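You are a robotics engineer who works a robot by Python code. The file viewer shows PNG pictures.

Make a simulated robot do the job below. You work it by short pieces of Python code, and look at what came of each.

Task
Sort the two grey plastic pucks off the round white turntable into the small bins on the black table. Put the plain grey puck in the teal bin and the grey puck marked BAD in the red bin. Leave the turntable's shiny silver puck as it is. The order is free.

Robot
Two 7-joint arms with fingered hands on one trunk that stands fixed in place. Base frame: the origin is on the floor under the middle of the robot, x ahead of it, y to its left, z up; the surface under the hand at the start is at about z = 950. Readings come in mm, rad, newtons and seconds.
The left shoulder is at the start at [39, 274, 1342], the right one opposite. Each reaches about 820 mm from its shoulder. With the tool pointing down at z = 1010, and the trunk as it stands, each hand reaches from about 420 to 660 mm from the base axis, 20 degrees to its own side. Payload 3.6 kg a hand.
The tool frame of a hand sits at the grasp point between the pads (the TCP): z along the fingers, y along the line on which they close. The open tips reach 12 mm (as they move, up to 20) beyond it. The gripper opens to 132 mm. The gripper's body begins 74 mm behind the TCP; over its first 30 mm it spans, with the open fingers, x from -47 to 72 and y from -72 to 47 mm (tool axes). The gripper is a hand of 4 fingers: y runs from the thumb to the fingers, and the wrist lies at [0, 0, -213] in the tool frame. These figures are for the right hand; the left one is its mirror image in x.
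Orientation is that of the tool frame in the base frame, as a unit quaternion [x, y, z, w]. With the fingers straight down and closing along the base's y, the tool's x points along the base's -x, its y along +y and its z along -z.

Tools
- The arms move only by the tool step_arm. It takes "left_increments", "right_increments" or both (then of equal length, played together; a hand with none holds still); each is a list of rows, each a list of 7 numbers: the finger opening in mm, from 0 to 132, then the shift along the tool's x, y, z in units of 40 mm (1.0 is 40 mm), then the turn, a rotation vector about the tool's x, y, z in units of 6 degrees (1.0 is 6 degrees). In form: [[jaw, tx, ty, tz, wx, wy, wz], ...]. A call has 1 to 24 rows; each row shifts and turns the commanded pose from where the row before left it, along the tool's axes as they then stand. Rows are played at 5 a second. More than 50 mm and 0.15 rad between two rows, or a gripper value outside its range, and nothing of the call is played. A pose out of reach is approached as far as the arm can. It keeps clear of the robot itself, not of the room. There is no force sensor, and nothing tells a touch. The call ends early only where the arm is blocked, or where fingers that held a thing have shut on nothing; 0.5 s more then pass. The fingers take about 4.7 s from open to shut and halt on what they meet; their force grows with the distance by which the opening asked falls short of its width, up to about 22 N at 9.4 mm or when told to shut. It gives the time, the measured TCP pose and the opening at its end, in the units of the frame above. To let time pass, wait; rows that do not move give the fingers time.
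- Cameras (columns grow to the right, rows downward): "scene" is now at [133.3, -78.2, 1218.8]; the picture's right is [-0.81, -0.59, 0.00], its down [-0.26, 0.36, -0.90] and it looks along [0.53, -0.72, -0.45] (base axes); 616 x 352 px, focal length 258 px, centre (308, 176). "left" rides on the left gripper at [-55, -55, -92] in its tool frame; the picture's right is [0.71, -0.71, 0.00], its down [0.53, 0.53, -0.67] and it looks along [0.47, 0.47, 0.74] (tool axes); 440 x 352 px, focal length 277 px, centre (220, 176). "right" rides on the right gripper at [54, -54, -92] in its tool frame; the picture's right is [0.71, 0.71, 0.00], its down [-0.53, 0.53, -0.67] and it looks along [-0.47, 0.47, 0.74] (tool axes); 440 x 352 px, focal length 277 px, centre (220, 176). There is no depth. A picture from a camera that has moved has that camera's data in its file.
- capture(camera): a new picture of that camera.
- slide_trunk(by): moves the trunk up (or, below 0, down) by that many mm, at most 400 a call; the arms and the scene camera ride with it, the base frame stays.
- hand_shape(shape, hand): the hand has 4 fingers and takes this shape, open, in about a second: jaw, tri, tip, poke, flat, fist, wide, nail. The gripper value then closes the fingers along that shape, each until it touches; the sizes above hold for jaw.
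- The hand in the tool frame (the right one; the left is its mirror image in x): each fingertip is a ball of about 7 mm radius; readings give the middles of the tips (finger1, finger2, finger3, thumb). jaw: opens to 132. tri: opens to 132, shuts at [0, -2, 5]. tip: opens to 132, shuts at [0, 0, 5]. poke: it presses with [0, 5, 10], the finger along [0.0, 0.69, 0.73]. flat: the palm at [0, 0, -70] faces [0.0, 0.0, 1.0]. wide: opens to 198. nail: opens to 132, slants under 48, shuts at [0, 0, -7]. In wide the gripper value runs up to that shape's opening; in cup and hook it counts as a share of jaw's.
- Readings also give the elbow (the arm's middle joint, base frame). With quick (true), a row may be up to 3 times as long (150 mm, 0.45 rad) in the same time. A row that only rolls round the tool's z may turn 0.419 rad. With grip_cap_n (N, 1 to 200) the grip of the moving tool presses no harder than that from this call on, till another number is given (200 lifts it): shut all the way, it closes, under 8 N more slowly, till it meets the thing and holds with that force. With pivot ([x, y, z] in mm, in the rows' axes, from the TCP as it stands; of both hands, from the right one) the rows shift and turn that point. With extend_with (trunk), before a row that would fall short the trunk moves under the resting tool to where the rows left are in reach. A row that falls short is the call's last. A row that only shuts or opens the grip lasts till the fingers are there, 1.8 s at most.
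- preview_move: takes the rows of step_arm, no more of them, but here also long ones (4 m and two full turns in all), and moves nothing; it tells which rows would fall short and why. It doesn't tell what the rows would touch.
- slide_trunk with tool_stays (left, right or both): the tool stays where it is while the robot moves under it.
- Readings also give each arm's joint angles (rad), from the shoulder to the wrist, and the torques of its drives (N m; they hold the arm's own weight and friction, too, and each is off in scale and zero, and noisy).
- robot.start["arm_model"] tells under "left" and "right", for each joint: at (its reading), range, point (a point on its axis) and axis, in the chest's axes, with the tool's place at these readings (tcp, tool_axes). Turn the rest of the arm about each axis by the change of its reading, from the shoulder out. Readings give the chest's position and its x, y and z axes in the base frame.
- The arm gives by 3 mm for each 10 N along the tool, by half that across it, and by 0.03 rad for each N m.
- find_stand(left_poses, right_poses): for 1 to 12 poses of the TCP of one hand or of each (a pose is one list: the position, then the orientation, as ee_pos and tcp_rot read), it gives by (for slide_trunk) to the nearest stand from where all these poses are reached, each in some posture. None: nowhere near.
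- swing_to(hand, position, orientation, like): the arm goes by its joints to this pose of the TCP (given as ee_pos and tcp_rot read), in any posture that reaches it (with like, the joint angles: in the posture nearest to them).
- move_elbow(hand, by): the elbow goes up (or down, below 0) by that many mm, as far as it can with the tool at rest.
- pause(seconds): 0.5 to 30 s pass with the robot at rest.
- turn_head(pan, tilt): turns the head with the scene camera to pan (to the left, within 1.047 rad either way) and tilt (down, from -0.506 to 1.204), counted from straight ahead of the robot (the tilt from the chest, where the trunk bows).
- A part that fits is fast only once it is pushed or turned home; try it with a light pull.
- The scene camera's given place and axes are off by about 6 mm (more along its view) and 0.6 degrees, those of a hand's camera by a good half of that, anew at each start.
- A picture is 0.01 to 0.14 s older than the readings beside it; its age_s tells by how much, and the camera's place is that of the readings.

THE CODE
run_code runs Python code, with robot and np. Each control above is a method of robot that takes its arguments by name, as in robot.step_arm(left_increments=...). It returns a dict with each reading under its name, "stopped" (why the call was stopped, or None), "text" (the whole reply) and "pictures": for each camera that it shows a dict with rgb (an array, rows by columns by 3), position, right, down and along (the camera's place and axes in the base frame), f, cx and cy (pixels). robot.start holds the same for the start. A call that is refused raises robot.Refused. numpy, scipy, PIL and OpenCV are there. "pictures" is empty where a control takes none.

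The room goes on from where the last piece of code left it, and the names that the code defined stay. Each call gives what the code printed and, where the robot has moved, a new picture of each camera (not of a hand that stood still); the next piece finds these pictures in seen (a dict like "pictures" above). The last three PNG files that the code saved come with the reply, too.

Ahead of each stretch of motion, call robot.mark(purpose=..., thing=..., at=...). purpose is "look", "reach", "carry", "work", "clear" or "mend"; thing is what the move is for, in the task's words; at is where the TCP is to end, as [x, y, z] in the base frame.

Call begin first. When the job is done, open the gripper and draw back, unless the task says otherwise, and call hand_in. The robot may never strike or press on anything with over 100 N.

Request:
begin()

```text
The code runs in /workdir/runs/start0.
clock: 0.0
left_ee_pos: [352.5, -45.7, 1221.6]
left_tcp_rot: [-0.001, 1.0, 0.0, 0.0]
left_gripper_width: 131.9
left_shape: jaw
left_fingertips: [[-73.4, 0.2, 4.1], [0.6, 72.9, 5.2], [73.2, -0.1, 5.0], [-0.3, -73.2, 4.8]]
left_joint angles: [1.967, 0.407, -1.408, 1.616, -1.166, 1.442, 0.009]
left_joint torques: [8.06, 5.42, 4.18, -1.76, 0.03, -0.08, 0.07]
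left_elbow: [324.5, 241.0, 1461.7]
right_ee_pos: [300.7, -401.2, 1290.1]
right_tcp_rot: [0.0, 1.0, -0.001, 0.0]
right_gripper_width: 132.1
right_shape: jaw
right_fingertips: [[72.6, 0.6, 4.8], [0.3, 72.3, 4.6], [-71.8, -0.7, 5.0], [-0.5, -73.4, 5.7]]
right_joint angles: [0.119, 2.244, 0.147, 2.075, -0.857, 1.466, 2.084]
right_joint torques: [4.39, 11.16, 3.0, -4.86, -0.09, -0.01, 0.05]
right_elbow: [39.4, -525.2, 1516.4]
trunk travel left (down, up): [-592.0, 84.0]
chest position: [0.2, 0.0, 1315.0]
chest axes: [[1.0, -0.0003, -0.0024], [0.0003, 1.0, 0.0001], [0.0024, -0.0001, 1.0]]
head pan, tilt: [-0.937, 0.463]
at 0 s; pictures: scene, right, left
```

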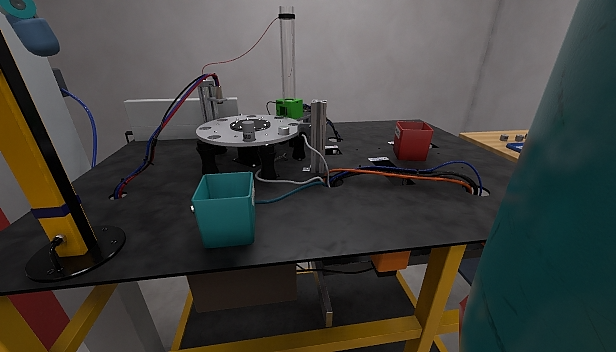

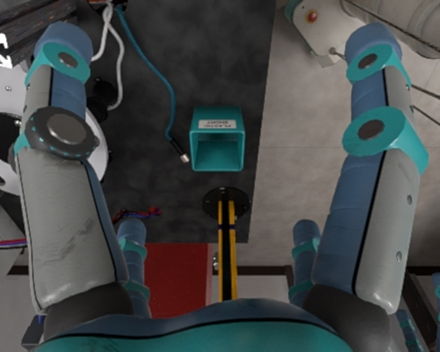

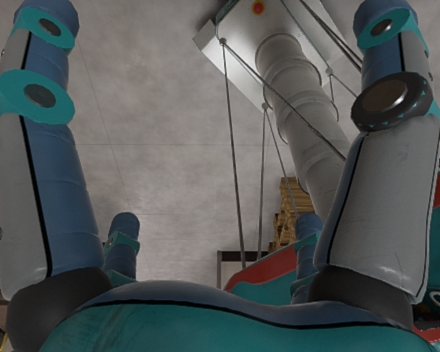

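```python
from PIL import Image
s=robot.start
print(s.keys())
for k,p in s['pictures'].items():
    print(k,{a:b for a,b in p.items() if a!='rgb'})
print(s['arm_model'])
def up(p,box=None,sc=4,name='a.png'):
    im=Image.fromarray(np.asarray(p['rgb']).astype(np.uint8))
    if box: im=im.crop(box)
    im=im.resize((im.width*sc,im.height*sc),Image.BICUBIC); im.save(name)
up(s['pictures']['scene'],(170,70,350,200),7,'a.png')
up(s['pictures']['scene'],None,2,'b.png')
up(s['pictures']['right'],None,3,'c.png')
```

```text
dict_keys(['stopped', 'text', 'clock', 'left_ee_pos', 'left_tcp_rot', 'left_gripper_width', 'left_shape', 'left_fingertips', 'left_joint angles', 'left_joint torques', 'left_elbow', 'right_ee_pos', 'right_tcp_rot', 'right_gripper_width', 'right_shape', 'right_fingertips', 'right_joint angles', 'right_joint torques', 'right_elbow', 'trunk travel left (down, up)', 'chest position', 'chest axes', 'head pan, tilt', 'pictures', 'arm_model'])
scene {'position': array([ 133.3,  -78.2, 1218.8]), 'right': array([-8.059e-01, -5.921e-01,  5.000e-04]), 'down': array([-0.2643,  0.3591, -0.8951]), 'along': array([ 0.5298, -0.7215, -0.4459]), 'f': 258.3, 'cx': 308.0, 'cy': 176.0, 'age_s': 0.077}
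right {'position': array([ 246.6, -454. , 1382.6]), 'right': array([-7.067e-01,  7.075e-01, -5.000e-04]), 'down': array([0.5261, 0.5259, 0.6683]), 'along': array([ 0.4731,  0.472 , -0.7439]), 'f': 277.2, 'cx': 220.0, 'cy': 176.0, 'age_s': 0.097}
left {'position': array([ 405.3, -101. , 1313.3]), 'right': array([-0.7065, -0.7077,  0.0008]), 'down': array([-0.5268,  0.5266,  0.6673]), 'along': array([-0.4726,  0.471 , -0.7448]), 'f': 277.2, 'cx': 220.0, 'cy': 176.0, 'age_s': 0.095}
{'left': {'at': [1.96716, 0.40631, -1.40883, 1.61635, -1.16605, 1.44234, 0.0089], 'range': [[-1.15192, 2.96706], [-0.40143, 2.56563], [-2.56563, 2.56563], [0.03491, 2.51327], [-2.86234, 2.86234], [-2.00713, 2.00713], [-3.00197, 3.00197]], 'point': [[19.1, 214.7, 1.5], [37.7, 274.5, 28.1], [123.5, 273.3, 65.4], [324.8, 241.8, 149.3], [350.9, 148.7, 149.1], [349.4, -45.6, 124.1], [349.6, -45.6, 69.1]], 'axis': [[0.0002, -0.9554, -0.2955], [-0.3866, -0.2726, 0.8811], [-0.917, 0.012, -0.3987], [0.3973, 0.1139, -0.9106], [0.0073, 0.9919, 0.1273], [1.0, -0.0077, 0.0029], [-0.0029, 0.0009, 1.0]], 'slides': [False, False, False, False, False, False, False], 'tcp': [350.1, -45.7, -88.8], 'tool_axes': [[-1.0, -0.0012, -0.0029], [-0.0012, 1.0, -0.0009], [0.0029, -0.0009, -1.0]]}, 'right': {'at': [0.11851, 2.24397, 0.14643, 2.07537, -0.85643, 1.46555, 2.08392], 'range': [[-1.15192, 2.96706], [-0.40143, 2.56563], [-2.56563, 2.56563], [0.03491, 2.51327], [-2.86234, 2.86234], [-2.00713, 2.00713], [-3.00197, 3.00197]], 'point': [[19.1, -214.5, 1.5], [21.5, -282.5, 1.7], [17.4, -355.7, 59.8], [36.1, -523.0, 202.0], [128.5, -496.3, 211.5], [298.3, -400.7, 191.4], [298.4, -400.7, 136.4]], 'axis': [[-0.0002, -0.9553, 0.2956], [-0.9929, -0.0349, -0.1135], [-0.0435, -0.7826, 0.621], [-0.2542, 0.6098, 0.7507], [0.8668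, 0.4879, -0.1028], [-0.4906, 0.8714, -0.0012], [0.0025, 0.0, -1.0]], 'slides': [False, False, False, False, False, False, False], 'tcp': [298.8, -400.7, -21.5], 'tool_axes': [[-1.0, 0.0003, -0.0025], [0.0003, 1.0, 0.0], [0.0025, 0.0, -1.0]]}}
at 0 s; pictures: a.png, b.png, c.png
```

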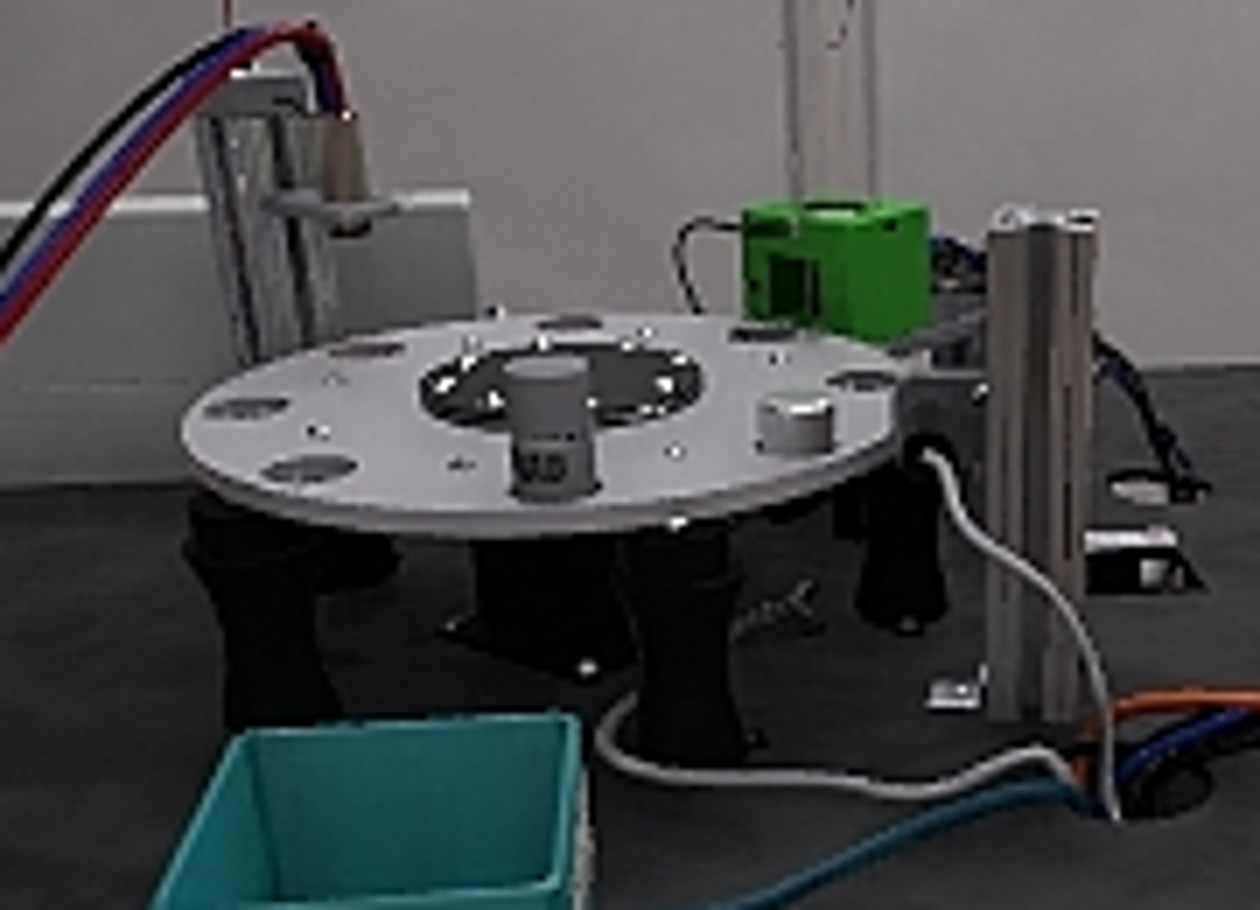

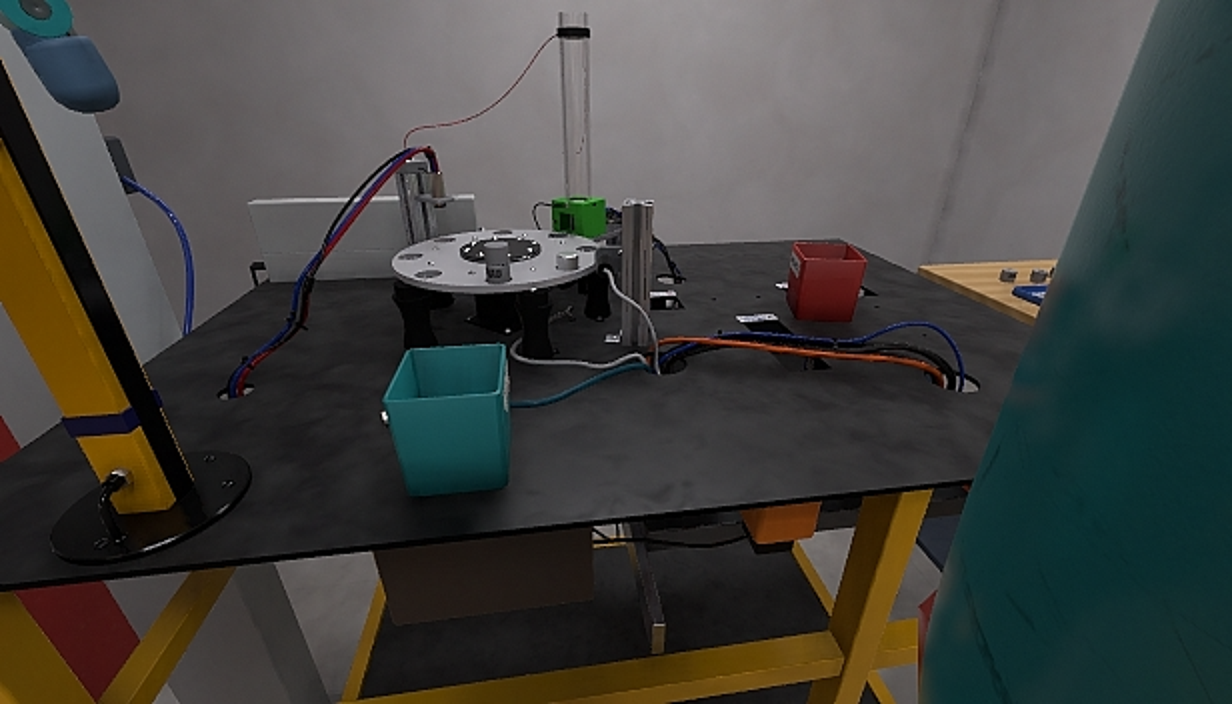

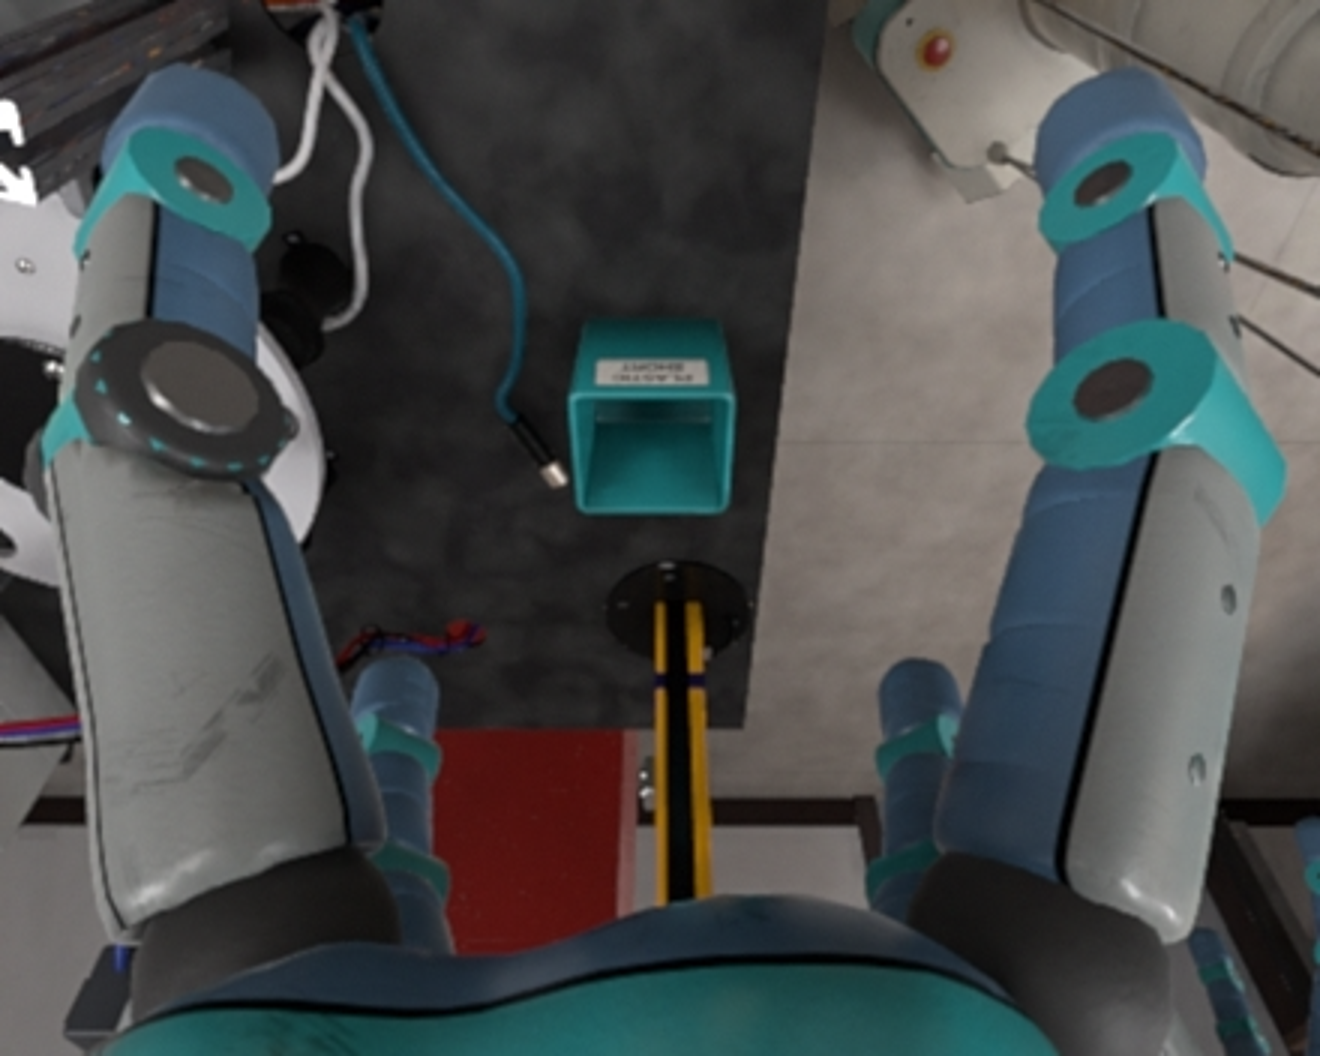

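```python
S0=s['pictures']['scene'];R0=s['pictures']['right']
def ray(p,u,v):
    d=np.array(p['along'])+np.array(p['right'])*(u-p['cx'])/p['f']+np.array(p['down'])*(v-p['cy'])/p['f']
    return np.array(p['position'],float),d/np.linalg.norm(d)
def onz(p,u,v,z):
    o,d=ray(p,u,v); return o+d*(z-o[2])/d[2]
def proj(p,X):
    X=np.array(X,float)-p['position']; a=X@p['along']
    return np.stack([p['cx']+p['f']*(X@p['right'])/a,p['cy']+p['f']*(X@p['down'])/a],-1)
def tri(*obs):
    A=np.zeros((3,3));b=np.zeros(3)
    for p,u,v in obs:
        o,d=ray(p,u,v);M=np.eye(3)-np.outer(d,d);A+=M;b+=M@o
    X=np.linalg.solve(A,b)
    return X,[np.round(proj(p,X)-[u,v],1) for p,u,v in obs]
ims=[robot.capture(camera='scene')['pictures']['scene'] for i in range(6)]
Sa=dict(ims[0]);Sa['rgb']=np.mean([i['rgb'] for i in ims],0)
up(Sa,(225,105,305,155),15,'a.png')
up(Sa,(180,160,280,260),10,'b.png')
up(Sa,(360,100,460,180),12,'c.png')
```

```text
at 0 s; pictures: a.png, b.png, c.png
```

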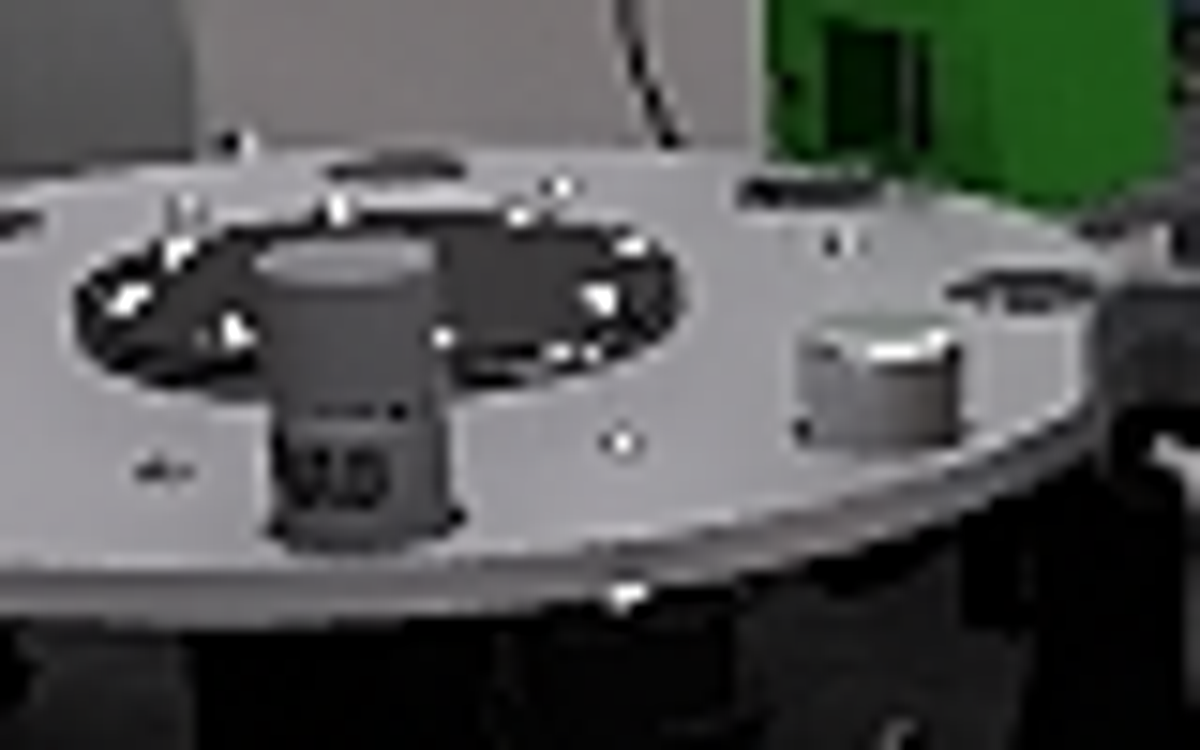

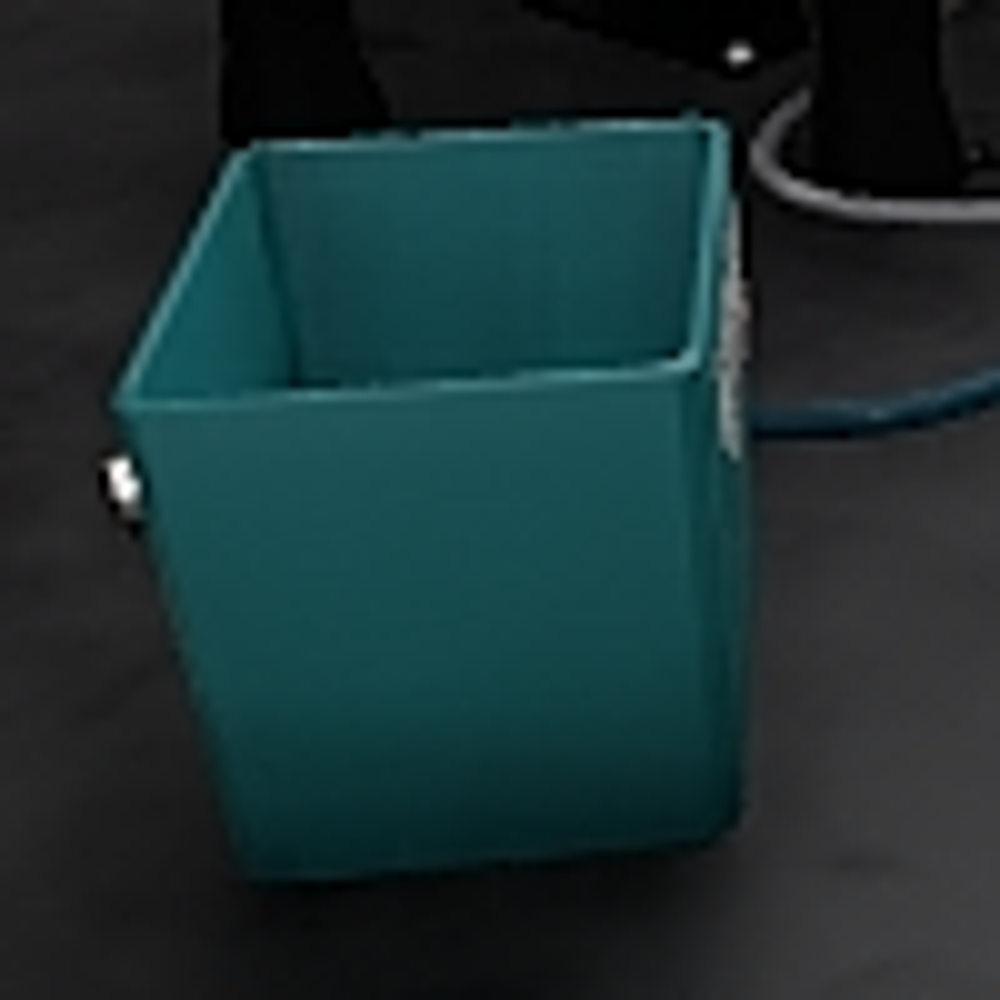

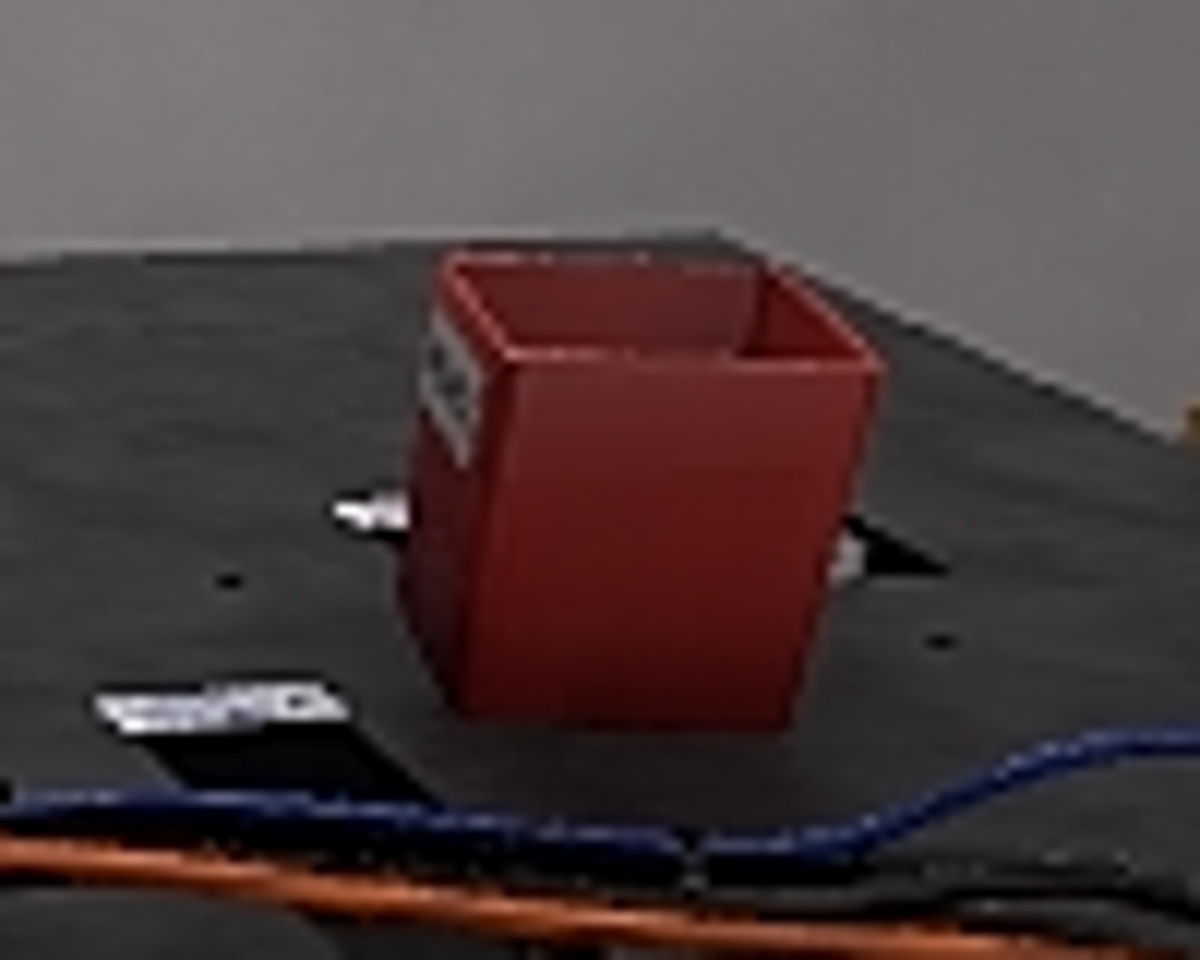

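```python
np.set_printoptions(precision=1,suppress=True)
for a,b in [((249.7,196.8),(736/3,393/3)),((252.5,172.2),(571/3,393/3)),((191.4,200.8),(728/3,511/3)),((204.5,174.5),(578/3,511/3))]:
    print(tri((S0,*a),(R0,*b)))
print('teal bottom',onz(S0,204.5,248.5,950),onz(S0,253,243.5,950), onz(R0,585/3,322/3,950),onz(R0,722/3,322/3,950))
print('red bottom',[onz(S0,360+u/12,100+v/12,950) for u,v in [(455,722),(790,733),(395,590)]])
for z in (1030,1040,1050):
  print('red top',z,[onz(S0,360+u/12,100+v/12,z) for u,v in [(510,358),(880,368),(770,262),(445,257)]])
for z in (1040,1050,1060,1070,1080):
    pts=[onz(S0,170+u/7,70+v/7,z) for u,v in [(182,430),(560,518),(895,410),(600,313),(555,490),(795,445),(562,385)]]
    print(z,pts)
for z in (1040,1050,1060,1070,1080):
    print(z,[onz(R0,u/3,v/3,z) for u,v in [(325,450),(305,545),(262,325),(50,587)]])
print('post',onz(S0,170+1040/7,70+722/7,950))
print('pole',onz(S0,75,250,950),onz(R0,680/3,612/3,950))
```

```text
(array([ 375.7, -272.9, 1038.5]), [array([-1. , -0.5]), array([ 0.2, -1. ])])
(array([ 432. , -329.5, 1037.8]), [array([-1.1, -0.6]), array([ 0.2, -1.4])])
(array([ 428.7, -219.9, 1039.2]), [array([-0.9, -0.6]), array([ 0.1, -0.8])])
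(array([ 486.3, -277.6, 1038.4]), [array([-1. , -0.7]), array([ 0.1, -1.2])])
teal bottom [ 433.4 -226.   950. ] [ 383.3 -276.5  950. ] [ 440.  -321.8  950. ] [ 384.6 -266.4  950. ]
red bottom [array([ 315.9, -731.3,  950. ]), array([ 254.3, -768.9,  950. ]), array([ 356. , -804.8,  950. ])]
red top 1030 [array([ 319.8, -740.5, 1030. ]), array([ 254.4, -779.5, 1030. ]), array([ 296.3, -856.2, 1030. ]), array([ 359.7, -815.2, 1030. ])]
red top 1040 [array([ 309.9, -705.4, 1040. ]), array([ 248. , -742.3, 1040. ]), array([ 287.7, -815. , 1040. ]), array([ 347.7, -776.2, 1040. ])]
red top 1050 [array([ 300. , -670.3, 1050. ]), array([ 241.6, -705.2, 1050. ]), array([ 279.1, -773.8, 1050. ]), array([ 335.7, -737.1, 1050. ])]
1040 [array([ 700.3, -401.1, 1040. ]), array([ 530. , -415.9, 1040. ]), array([ 520.7, -563.5, 1040. ]), array([ 711.6, -603.9, 1040. ]), array([ 550.6, -432.7, 1040. ]), array([ 521.8, -511.6, 1040. ]), array([ 639.3, -516.5, 1040. ])]
1050 [array([ 668.6, -383. , 1050. ]), array([ 507.8, -397.1, 1050. ]), array([ 499. , -536.3, 1050. ]), array([ 679.3, -574.5, 1050. ]), array([ 527.3, -412.9, 1050. ]), array([ 500. , -487.3, 1050. ]), array([ 611., -492., 1050.])]
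1060 [array([ 636.8, -365. , 1060. ]), array([ 485.6, -378.2, 1060. ]), array([ 477.3, -509.2, 1060. ]), array([ 646.9, -545.1, 1060. ]), array([ 503.9, -393. , 1060. ]), array([ 478.3, -463.1, 1060. ]), array([ 582.7, -467.5, 1060. ])]
1070 [array([ 605.1, -346.9, 1070. ]), array([ 463.4, -359.3, 1070. ]), array([ 455.7, -482.1, 1070. ]), array([ 614.6, -515.7, 1070. ]), array([ 480.6, -373.2, 1070. ]), array([ 456.6, -438.8, 1070. ]), array([ 554.4, -443. , 1070. ])]
1080 [array([ 573.4, -328.9, 1080. ]), array([ 441.2, -340.4, 1080. ]), array([ 434. , -454.9, 1080. ]), array([ 582.2, -486.3, 1080. ]), array([ 457.3, -353.4, 1080. ]), array([ 434.9, -414.6, 1080. ]), array([ 526.1, -418.5, 1080. ])]
1040 [array([ 547.6, -395.5, 1040. ]), array([ 615.3, -369.2, 1040. ]), array([ 504.6, -452.1, 1040. ]), array([ 752.9, -458.8, 1040. ])]
1050 [array([ 538.8, -397.2, 1050. ]), array([ 604.5, -371.7, 1050. ]), array([ 497.1, -452.2, 1050. ]), array([ 738.2, -458.6, 1050. ])]
1060 [array([ 530. , -398.9, 1060. ]), array([ 593.7, -374.1, 1060. ]), array([ 489.5, -452.2, 1060. ]), array([ 723.4, -458.5, 1060. ])]
1070 [array([ 521.2, -400.6, 1070. ]), array([ 583. , -376.6, 1070. ]), array([ 482. , -452.3, 1070. ]), array([ 708.6, -458.3, 1070. ])]
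1080 [array([ 512.4, -402.3, 1080. ]), array([ 572.2, -379.1, 1080. ]), array([ 474.5, -452.3, 1080. ]), array([ 693.8, -458.2, 1080. ])]
post [ 441.4 -540.4  950. ]
pole [ 585.  -110.5  950. ] [ 572.3 -107.3  950. ]
at 0 s; pictures: none, as the robot has not moved
```

```python
from scipy.optimize import least_squares
up(Sa,(190,105,305,150),11,'a.png')
Ra=dict(R0);Ra['rgb']=np.mean([robot.capture(camera='right')['pictures']['right']['rgb'] for i in range(4)],0)
up(Ra,(0,0,130,220),5,'b.png')
```

```text
at 0 s; pictures: a.png, b.png
```

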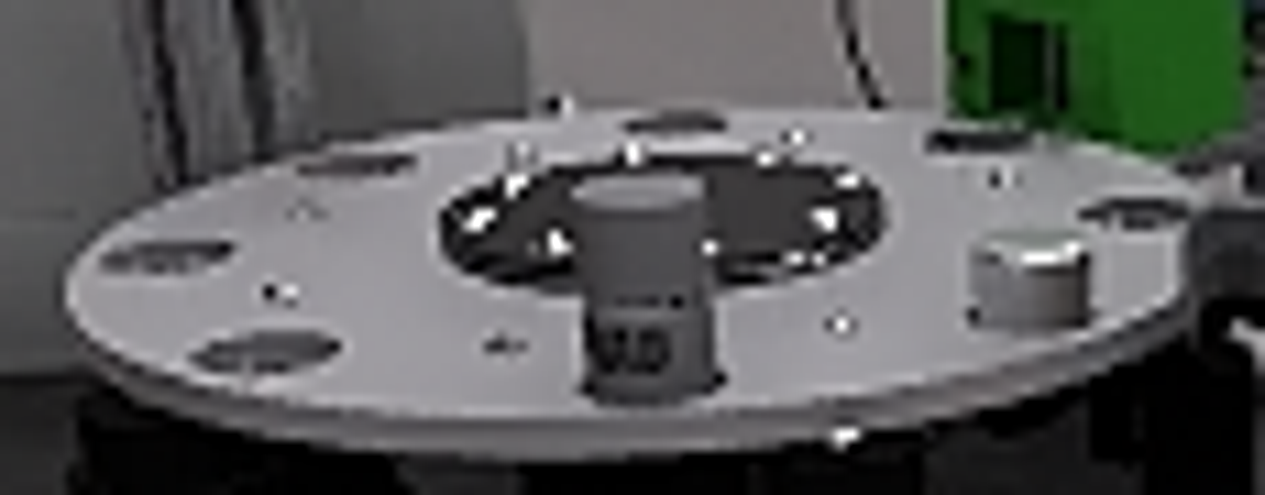

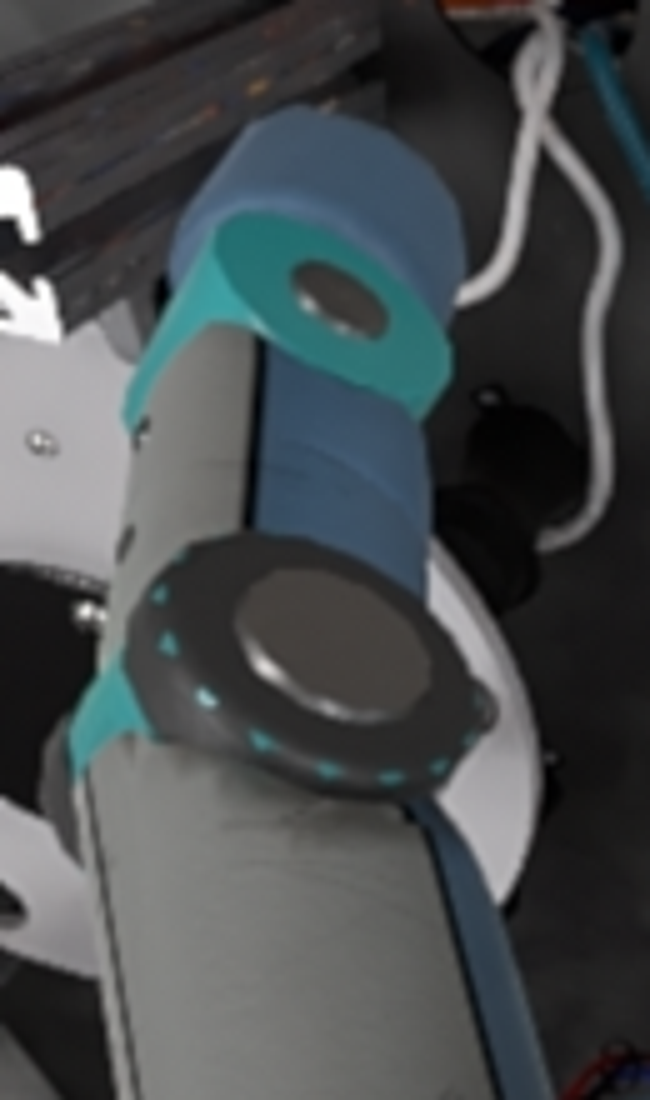

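```python
ps=[(190+u/11,105+v/11) for u,v in [(66,295),(130,355),(250,397),(450,418),(620,417),(850,392),(1050,345),(1170,280),(1100,148),(900,113),(700,106),(480,118),(300,152),(150,205)]]
pr=[(u/5,v/5) for u,v in [(430,565),(500,660),(538,770),(530,845),(503,905),(95,975),(10,950)]]
def res(x):
    return [np.linalg.norm(onz(S0,*p,x[2])[:2]-x[:2])-x[3] for p in ps]+[np.linalg.norm(onz(R0,*p,x[2])[:2]-x[:2])-x[3] for p in pr]
r=least_squares(res,[620,-500,1048,140]);print(r.x,np.array(r.fun))
zt=r.x[2]
print('screw',tri((S0,190+840/11,105+323/11),(R0,42/5,443/5)))
for n,(u,v) in dict(stack=(652,380),silver=(1032,313),h1=(266,352),h2=(165,257),h3=(355,165),h4=(676,123),h5=(978,141),h6=(1136,212)).items():
    X=onz(S0,190+u/11,105+v/11,zt);print(n,X,np.linalg.norm(X[:2]-r.x[:2]),np.degrees(np.arctan2(*(X[:2]-r.x[:2])[::-1])))
B=onz(S0,190+652/11,105+380/11,zt)
dep=(B-S0['position'])@S0['along'];print('dia',dep*(130/11)/258.3)
for h in range(0,60,5): print(h,(proj(S0,B+[0,0,h])-[190,105])*11)
P=np.array([447,-552,950.])
for h in range(160,220,10): print(h,(proj(S0,P+[0,0,h])-[170,70])*7,proj(R0,P+[0,0,h])*5)
```

```text
[ 623.7 -498.  1043.4  125.4] [-3.1 -3.6 -0.5  0.5  1.   0.8  1.2 -0.7 -0.3 -2.  -1.3  3.   0.6 -2.
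 -1.8  0.4  1.8  0.9  1.2  1.1  2.9]
screw (array([ 591.2, -540. , 1011.4]), [array([4.6, 2.5]), array([0.1, 9.5])])
stack [ 544.9 -427.9 1043.4] 105.49521419552482 138.3566257938572
silver [ 514.4 -504.3 1043.4] 109.47472665617981 -176.75106830688998
h1 [ 619.7 -394.4 1043.4] 103.70622290600151 92.22649438361275
h2 [ 694.9 -422.4 1043.4] 103.81453433006314 46.748134031016264
h3 [ 728.  -497.7 1043.4] 104.24893266058547 0.18250098091705852
h4 [ 697.1 -574.1 1043.4] 105.65637432654123 -46.04586006420929
h5 [ 621.4 -606.2 1043.4] 108.22274080419885 -91.22330982427778
h6 [ 546.7 -577.8 1043.4] 110.84212619209691 -134.01355995114835
dia 25.101137073713158
0 [652.1 380.1]
5 [649.4 355.2]
10 [646.8 330.1]
15 [644.1 304.8]
20 [641.5 279.2]
25 [638.7 253.5]
30 [636.  227.5]
35 [633.3 201.4]
40 [630.5 175. ]
45 [627.7 148.3]
50 [624.8 121.5]
55 [622.   94.4]
160 [1055.9  236.3] [-62.6 172.6]
170 [1056.6  202.9] [-98. 189.]
180 [1057.4  168.9] [-135.8  206.4]
190 [1058.2  134.4] [-175.9  225. ]
200 [1058.9   99.4] [-218.8  244.8]
210 [1059.7   63.7] [-264.6  266. ]
at 0 s; pictures: none, as the robot has not moved
```

```python
from scipy.spatial.transform import Rotation as Rot, Slerp
from scipy.interpolate import CubicSpline
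last=s
def Rdown(yaw): return Rot.from_euler('z',yaw,degrees=True)*Rot.from_quat([0,1,0,0])
cmd=dict(p=np.array(s['right_ee_pos'],float),R=Rot.from_quat(s['right_tcp_rot']),j=132.)
def bez(ctrl,t):
    c=[np.array(x,float) for x in ctrl]
    while len(c)>1: c=[a*(1-t)+b*t for a,b in zip(c[:-1],c[1:])]
    return c[0]
def plan(ctrl,R1=None,jaw=None,n=12,jspan=(0,1),rspan=(0,1),ease=True):
    p0,R0_,j0=cmd['p'],cmd['R'],cmd['j']
    R1=R0_ if R1 is None else R1; jaw=j0 if jaw is None else jaw
    T=np.linspace(0,1,400);C=np.array([bez([p0]+list(ctrl),t) for t in T])
    L=np.r_[0,np.cumsum(np.linalg.norm(np.diff(C,axis=0),axis=1))]
    sl=Slerp([0,1],Rot.concatenate([R0_,R1]))
    rows=[];p=p0;R=R0_;pts=[]
    for i in range(1,n+1):
        t=i/n;e=(0.5-0.5*np.cos(np.pi*t)) if ease else t
        q=np.array([np.interp(e*L[-1],L,C[:,k]) for k in range(3)]) if L[-1]>1e-6 else p0
        Rq=sl(float(np.clip((e-rspan[0])/(rspan[1]-rspan[0]),0,1)))
        j=j0+(jaw-j0)*float(np.clip((t-jspan[0])/(jspan[1]-jspan[0]),0,1))
        rows.append([float(j)]+list(map(float,R.inv().apply(q-p)/40))+list(map(float,np.degrees((R.inv()*Rq).as_rotvec())/6)))
        p,R=q,Rq;pts.append(q)
    return rows,dict(p=p,R=R,j=jaw),np.array(pts)
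def show(r):
    for k in ['stopped','clock','right_ee_pos','right_tcp_rot','right_gripper_width','right_fingertips','right_joint angles','right_joint torques','right_elbow','chest position']: print(k,r.get(k) if not isinstance(r.get(k),np.ndarray) else r.get(k).tolist())
def go(pl,**kw):
    global last
    last=robot.step_arm(right_increments=pl[0],**kw);cmd.update(pl[1]);show(last);return last
print(robot.find_stand(right_poses=[[544,-427,1055,0,1,0,0],[430,-275,975,0,1,0,0],[300,-765,975]+list(Rdown(-14).as_quat())])['text'])
pl=plan([[500,-422,1270],[544,-427,1130]],Rdown(0),52,n=16,jspan=(0,0.95))
print(pl[2]);print(robot.preview_move(right_increments=pl[0])['text'])
```

```text
by: -100.0
[[ 303.7 -401.5 1289.8]
 [ 312.4 -402.4 1288.8]
 [ 326.6 -403.9 1286.9]
 [ 345.6 -405.9 1283.7]
 [ 368.5 -408.3 1278.7]
 [ 394.3 -411.  1271.4]
 [ 421.5 -413.9 1261.2]
 [ 448.6 -416.7 1247.8]
 [ 473.8 -419.4 1231.1]
 [ 495.6 -421.7 1211.8]
 [ 513.1 -423.6 1191.5]
 [ 525.9 -425.  1171.7]
 [ 534.7 -426.  1154.5]
 [ 540.2 -426.6 1141.2]
 [ 543.1 -426.9 1132.8]
 [ 544.  -427.  1130. ]]
right hand would fall short: row 10, 11, 12, 13, 14, 15 (row 10: joint 1, 2 at its end (1 is at the shoulder); short by 5.0 mm and 0.0 rad; another posture of the arm reaches the last pose; with extend_with the robot looks for a place from which the rows are in reach)
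right fingertips at the last pose, as now bent (base frame): [[471.0, -426.0, 1127.0], [543.0, -354.0, 1127.0], [615.0, -426.0, 1127.0], [543.0, -499.0, 1126.0]]
at 0 s; pictures: scene
```

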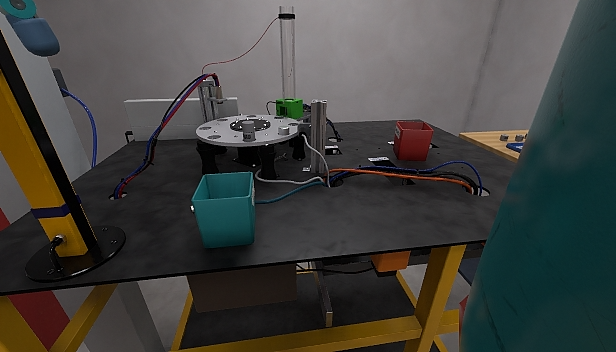

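```python
M=s['arm_model']['right'];at=np.array(M['at']);rng=np.array(M['range']);PT=np.array(M['point']);AX=np.array(M['axis']);AX/=np.linalg.norm(AX,axis=1)[:,None]
CH=np.array(s['chest position'],float);CA=np.array(s['chest axes']).T
def fk(q,dz=0):
    Rr=np.eye(3);t=np.zeros(3);pts=[]
    for i in range(7):
        pts.append(Rr@PT[i]+t)
        Ri=Rot.from_rotvec(AX[i]*(q[i]-at[i])).as_matrix()
        t=t+Rr@(PT[i]-Ri@PT[i]);Rr=Rr@Ri
    p=Rr@np.array(M['tcp'])+t;Rt=Rr@np.array(M['tool_axes']).T
    o=CH+[0,0,dz]
    return CA@p+o,CA@Rt,np.array(pts)@CA.T+o
print(fk(at))
def ik(p,R,q0,dz=0,w=0.3):
    def f(q):
        a,b,_=fk(q,dz);return np.r_[a-p,300*(Rot.from_matrix(b)*R.inv()).as_rotvec(),w*(q-q0)]
    r=least_squares(f,np.clip(q0,rng[:,0]+.03,rng[:,1]-.03),bounds=(rng[:,0]+.02,rng[:,1]-.02));return r.x,np.linalg.norm(r.fun[:6])
np.set_printoptions(precision=2,suppress=True,linewidth=160)
rs=np.random.RandomState(0)
for dz in (0,-100):
  for name,p,y in [('stack',[544,-427,1055],0),('teal',[430,-275,975],0),('red',[300,-765,975],-14)]:
    sol=[]
    for k in range(14):
        q,e=ik(np.array(p),Rdown(y),rs.uniform(rng[:,0],rng[:,1]) if k else at,dz)
        if e<2: sol.append(q)
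    print(dz,name)
    for q in sorted(sol,key=lambda q:q[0]): print('  ',q,fk(q,dz)[2][3])
for p,y in [([544,-427,1055],0),([430,-275,975],0),([300,-765,975],-14)]:
    print(robot.find_stand(right_poses=[p+list(Rdown(y).as_quat())])['text'])
```

```text
(array([ 298.8, -400.8, 1292.7]), array([[-1.,  0.,  0.],
       [ 0.,  1.,  0.],
       [-0.,  0., -1.]]), array([[  19.2, -214.5, 1316.4],
       [  21.6, -282.5, 1316.6],
       [  17.6, -355.7, 1374.7],
       [  36.6, -523. , 1516.9],
       [ 129.1, -496.4, 1526.1],
       [ 298.8, -400.8, 1505.6],
       [ 298.8, -400.8, 1450.6]]))
0 stack
   [ 0.9   0.89 -0.56  1.17  1.12 -1.75 -1.31] [ 261.11 -475.99 1230.25]
   [ 0.91  0.89 -0.57  1.17  1.12 -1.74 -1.31] [ 261.08 -476.46 1231.13]
   [1.02 0.1  0.87 1.18 2.56 1.99 0.96] [ 310.28 -284.58 1173.59]
   [ 1.27 -0.02  1.38  1.18 -1.07 -1.76 -2.39] [ 331.   -235.28 1226.49]
   [ 1.36 -0.03  1.56  1.18  1.93  1.67  0.71] [ 336.53 -226.04 1248.64]
   [ 1.56  1.07 -1.94  1.18 -1.12  1.12  1.83] [ 281.31 -470.28 1381.58]
   [1.82 0.22 2.55 1.17 1.07 1.09 0.75] [ 347.42 -252.13 1388.67]
0 teal
   [ 0.49  0.53 -0.36  1.79  0.73 -1.99 -0.95] [ 196.77 -416.89 1091.39]
   [ 0.53  0.62 -0.45  1.79  0.83 -1.92 -0.88] [ 202.65 -435.65 1108.25]
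   [ 1.41  1.04 -1.81  1.81 -1.62  1.    2.63] [ 285.2  -471.09 1344.05]
0 red
   [ 0.18  1.25 -0.02  0.85  1.23 -1.48 -1.95] [  84.07 -575.62 1224.72]
   [ 0.26  1.41 -0.49  0.85 -1.52  1.29  1.22] [  86.92 -584.95 1265.24]
   [ 0.27  1.43 -0.55  0.85  1.66 -1.27 -1.92] [  88.11 -585.49 1269.89]
   [0.71 0.72 1.46 0.87 2.54 1.71 0.49] [ 212.96 -489.36 1172.18]
   [ 0.89  1.55 -1.76  0.87 -0.8   0.99  1.07] [ 128.25 -579.38 1328.8 ]
   [ 0.97  1.54 -1.92  0.87 -0.71  0.97  1.04] [ 134.93 -577.07 1333.63]
   [ 1.01  1.54 -1.98  0.87  2.47 -0.96 -2.11] [ 137.77 -576.02 1335.57]
   [ 1.21  1.47 -2.41  0.86 -0.38  0.9   0.9 ] [ 160.24 -566.71 1345.87]
   [1.27 0.96 2.55 0.85 1.22 1.13 0.31] [ 255.81 -502.14 1300.84]
   [1.27 0.96 2.55 0.85 1.22 1.13 0.31] [ 255.81 -502.14 1300.85]
   [ 1.27  1.44 -2.55  0.85 -0.25  0.89  0.85] [ 169.07 -562.58 1348.18]
-100 stack
   [ 1.03  0.89 -0.42  1.19  1.08 -1.99 -1.31] [ 277.21 -470.44 1164.08]
   [ 1.03  0.89 -0.42  1.19  1.08 -1.99 -1.31] [ 277.21 -470.44 1164.08]
   [ 1.03  0.89 -0.41  1.19 -2.06  1.99  1.83] [ 277.3  -470.3  1163.99]
   [ 1.22  1.1  -0.95  1.2   1.49 -1.72 -1.23] [ 265.2  -494.52 1228.47]
   [1.36 0.05 1.23 1.2  2.07 1.99 0.74] [ 343.2  -246.11 1164.17]
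   [1.58 0.02 1.62 1.21 1.73 1.76 0.66] [ 347.11 -220.75 1217.9 ]
   [1.6  0.02 1.67 1.2  1.69 1.73 0.66] [ 347.14 -219.14 1224.94]
   [2.01 0.28 2.55 1.19 0.91 1.21 0.8 ] [ 329.98 -251.97 1353.72]
-100 teal
   [ 0.77  0.83 -0.56  1.89 -1.95  1.95  2.48] [ 242.84 -473.38 1090.85]
   [ 0.87  0.96 -0.74  1.9   1.31 -1.8  -0.6 ] [ 246.7  -491.86 1131.2 ]
   [ 1.32  1.16 -1.38  1.91 -1.57  1.37  2.6 ] [ 258.5  -500.85 1246.03]
   [ 1.47  1.17 -1.58  1.92  1.63 -1.25 -0.55] [ 261.86 -493.5  1276.36]
   [ 1.87  1.08 -2.13  1.91 -1.29  0.93  2.53] [ 271.53 -451.24 1354.12]
   [ 2.12 -0.38  2.52  1.9   1.48  1.17  0.56] [ 264.24  -65.13 1298.73]
-100 red
   [ 0.16  1.35  0.17  0.98  1.2  -1.71 -1.9 ] [  74.39 -585.91 1158.42]
   [ 0.22  1.6  -0.38  0.98 -1.45  1.44  1.27] [  70.17 -592.21 1221.45]
   [ 0.26  1.63 -0.49  0.98 -1.38  1.4   1.27] [  71.94 -591.78 1230.12]
   [ 0.31  1.1   0.59  0.99  0.64 -1.94 -2.08] [ 110.51 -562.21 1105.36]
   [ 0.37  1.03  0.7   0.99  0.46 -1.99 -2.16] [ 125.83 -552.97 1095.46]
   [ 0.37  1.03  0.7   0.99 -2.69  1.99  0.98] [ 126.19 -552.8  1095.38]
   [0.76 0.8  1.29 1.01 2.61 1.97 0.49] [ 218.59 -501.72 1099.27]
   [0.84 0.79 1.39 1.01 2.45 1.92 0.42] [ 232.72 -494.67 1109.18]
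   [ 0.85  1.74 -1.4   1.01 -1.06  1.22  1.2 ] [  89.79 -584.89 1272.61]
   [ 0.87  1.74 -1.43  1.01  2.09 -1.22 -1.95] [  90.39 -584.61 1273.71]
   [1.36 0.87 2.08 1.   1.5  1.44 0.21] [ 279.46 -478.42 1223.32]
   [ 1.42  1.71 -2.18  1.   -0.84  1.12  1.12] [ 109.27 -576.17 1296.38]
   [ 1.65  1.09  2.55  0.99 -2.31 -1.11 -2.78] [ 247.82 -502.09 1297.41]
by: 0.0
by: 0.0
by: -100.0
at 0 s; pictures: scene
```

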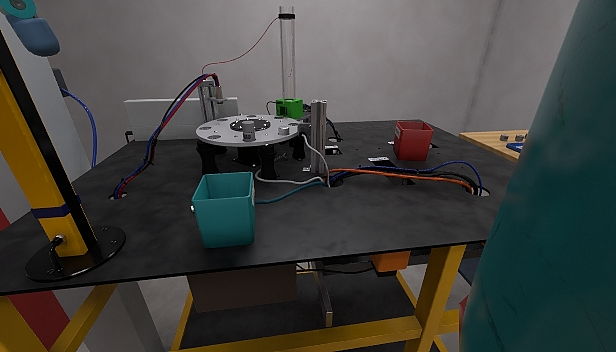

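```python
for c in ([[544,-427,1135]],[[400,-400,1190],[544,-427,1135]],[[420,-380,1200],[544,-427,1135]]):
    pl=plan(c,Rdown(0),52,n=16,jspan=(0,0.95))
    print(robot.preview_move(right_increments=pl[0])['text'])
qh,e=ik(np.array([544,-427,1135]),Rdown(0),np.array([1.4,1.2,-1.3,1.2,-1.5,1.4,1.9]));print(qh,e)
for t in np.linspace(0,1,9):
    a,b,c=fk(at+(qh-at)*t);print(a,b[:,2],c[3])
```

```text
right hand would fall short: row 11, 12, 13, 14, 15 (row 11: joint 1, 2 at its end (1 is at the shoulder); short by 7.0 mm and 0.0 rad; another posture of the arm reaches the last pose; with extend_with the robot looks for a place from which the rows are in reach)
right fingertips at the last pose, as now bent (base frame): [[471.0, -426.0, 1132.0], [543.0, -354.0, 1132.0], [615.0, -426.0, 1132.0], [543.0, -499.0, 1131.0]]
right hand would fall short: row 11, 12, 13, 14, 15 (row 11: joint 1, 2 at its end (1 is at the shoulder); short by 6.0 mm and 0.0 rad; another posture of the arm reaches the last pose; with extend_with the robot looks for a place from which the rows are in reach)
right fingertips at the last pose, as now bent (base frame): [[471.0, -426.0, 1132.0], [543.0, -354.0, 1132.0], [615.0, -426.0, 1132.0], [543.0, -499.0, 1131.0]]
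right hand would fall short: row 11, 12, 13, 14, 15 (row 11: joint 1, 2 at its end (1 is at the shoulder); short by 10.0 mm and 0.0 rad; another posture of the arm reaches the last pose; with extend_with the robot looks for a place from which the rows are in reach)
right fingertips at the last pose, as now bent (base frame): [[471.0, -426.0, 1132.0], [543.0, -354.0, 1132.0], [615.0, -426.0, 1132.0], [543.0, -499.0, 1131.0]]
[ 1.38  1.15 -1.33  1.21 -1.44  1.51  1.91] 5.1293252179201314e-05
[ 298.83 -400.79 1292.74] [ 0.  0. -1.] [  36.63 -523.03 1516.86]
[ 325.53 -439.3  1290.  ] [ 0.08  0.1  -0.99] [  33.31 -549.49 1480.68]
[ 351.95 -469.94 1273.39] [ 0.13  0.18 -0.98] [  43.2 -569.  1443. ]
[ 380.64 -488.08 1246.05] [ 0.15  0.24 -0.96] [  65.48 -580.21 1407.73]
[ 412.13 -491.94 1213.21] [ 0.14  0.27 -0.95] [  98.1  -582.12 1378.4 ]
[ 445.3  -483.01 1180.7 ] [ 0.1   0.27 -0.96] [ 137.97 -574.25 1357.8 ]
[ 478.63 -465.53 1153.81] [ 0.05  0.23 -0.97] [ 181.37 -556.65 1347.74]
[ 511.37 -445.16 1137.13] [ 0.01  0.14 -0.99] [ 224.3  -529.87 1348.86]
[ 544. -427. 1135.] [ 0.  0. -1.] [ 262.9  -494.98 1360.72]
at 0 s; pictures: scene
```

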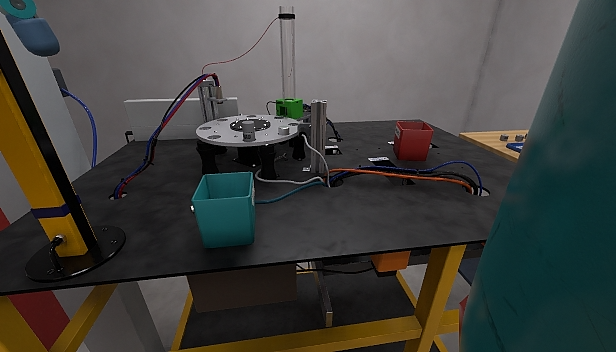

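```python
tgt=np.array([530,-424,1200.])
qh,e=ik(tgt,Rdown(0),np.array([1.55,1.2,-1.45,1.2,-1.4,1.5,1.9]));print(qh,e)
for t in np.linspace(0,1,6):
    a,b,c=fk(at+(qh-at)*t);print(a,b[:,2],c[3])
robot.mark(purpose='reach',thing='plain grey puck',at=[544,-427,1076])
last=robot.swing_to(hand='right',position=tgt.tolist(),orientation=[0,1,0,0],like=qh.tolist());show(last)
cmd.update(p=tgt,R=Rdown(0))
```

```text
[ 1.56  1.23 -1.44  1.27 -1.33  1.58  1.93] 5.393333997716368e-05
[ 298.83 -400.79 1292.74] [ 0.  0. -1.] [  36.63 -523.03 1516.86]
[ 335.58 -454.67 1287.05] [ 0.11  0.15 -0.98] [  34.88 -560.35 1461.81]
[ 377.97 -480.49 1254.79] [ 0.13  0.26 -0.96] [  67.55 -579.29 1410.61]
[ 428.38 -473.55 1216.04] [ 0.09  0.29 -0.95] [ 125.37 -575.3  1379.05]
[ 480.4  -447.45 1191.88] [ 0.02  0.21 -0.98] [ 192.29 -547.29 1376.66]
[ 530. -424. 1200.] [-0.  0. -1.] [ 250.23 -497.87 1404.47]
stopped None
clock 3.9
right_ee_pos [530.3, -424.1, 1200.4]
right_tcp_rot [0.001, 1.0, 0.0, 0.0]
right_gripper_width 132.1
right_fingertips [[72.6, 0.6, 4.8], [0.3, 72.3, 4.6], [-71.8, -0.7, 5.0], [-0.5, -73.4, 5.7]]
right_joint angles [1.539, 1.232, -1.405, 1.283, -1.347, 1.592, 1.939]
right_joint torques [12.8, 6.12, 3.82, -1.7, -0.06, 0.01, 0.04]
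right_elbow [251.0, -499.8, 1402.3]
chest position [0.5, 0.1, 1315.4]
at 4 s; pictures: scene, right
```

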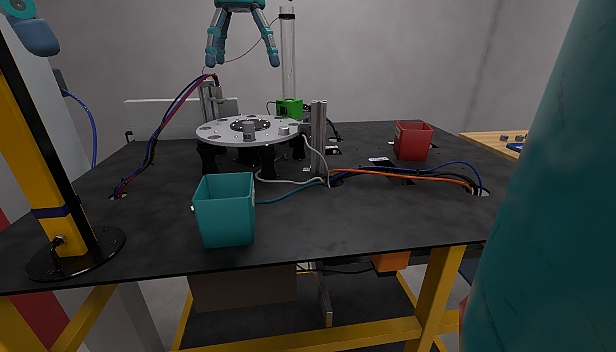

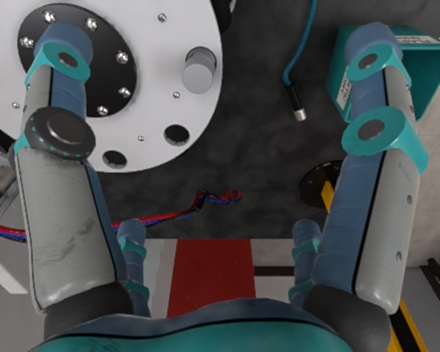

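```python
R1=seen['right'];S1=seen['scene']
up(R1,(150,30,240,150),9,'a.png')
up(S1,(190,0,300,150),7,'b.png')
print({k:v for k,v in R1.items() if k!='rgb'})
```

```text
{'position': array([ 475.2, -478.6, 1292.7]), 'right': array([-0.71,  0.71,  0.  ]), 'down': array([0.53, 0.52, 0.67]), 'along': array([ 0.47,  0.47, -0.74]), 'f': 277.2, 'cx': 220.0, 'cy': 176.0, 'age_s': 0.08}
at 4 s; pictures: a.png, b.png
```

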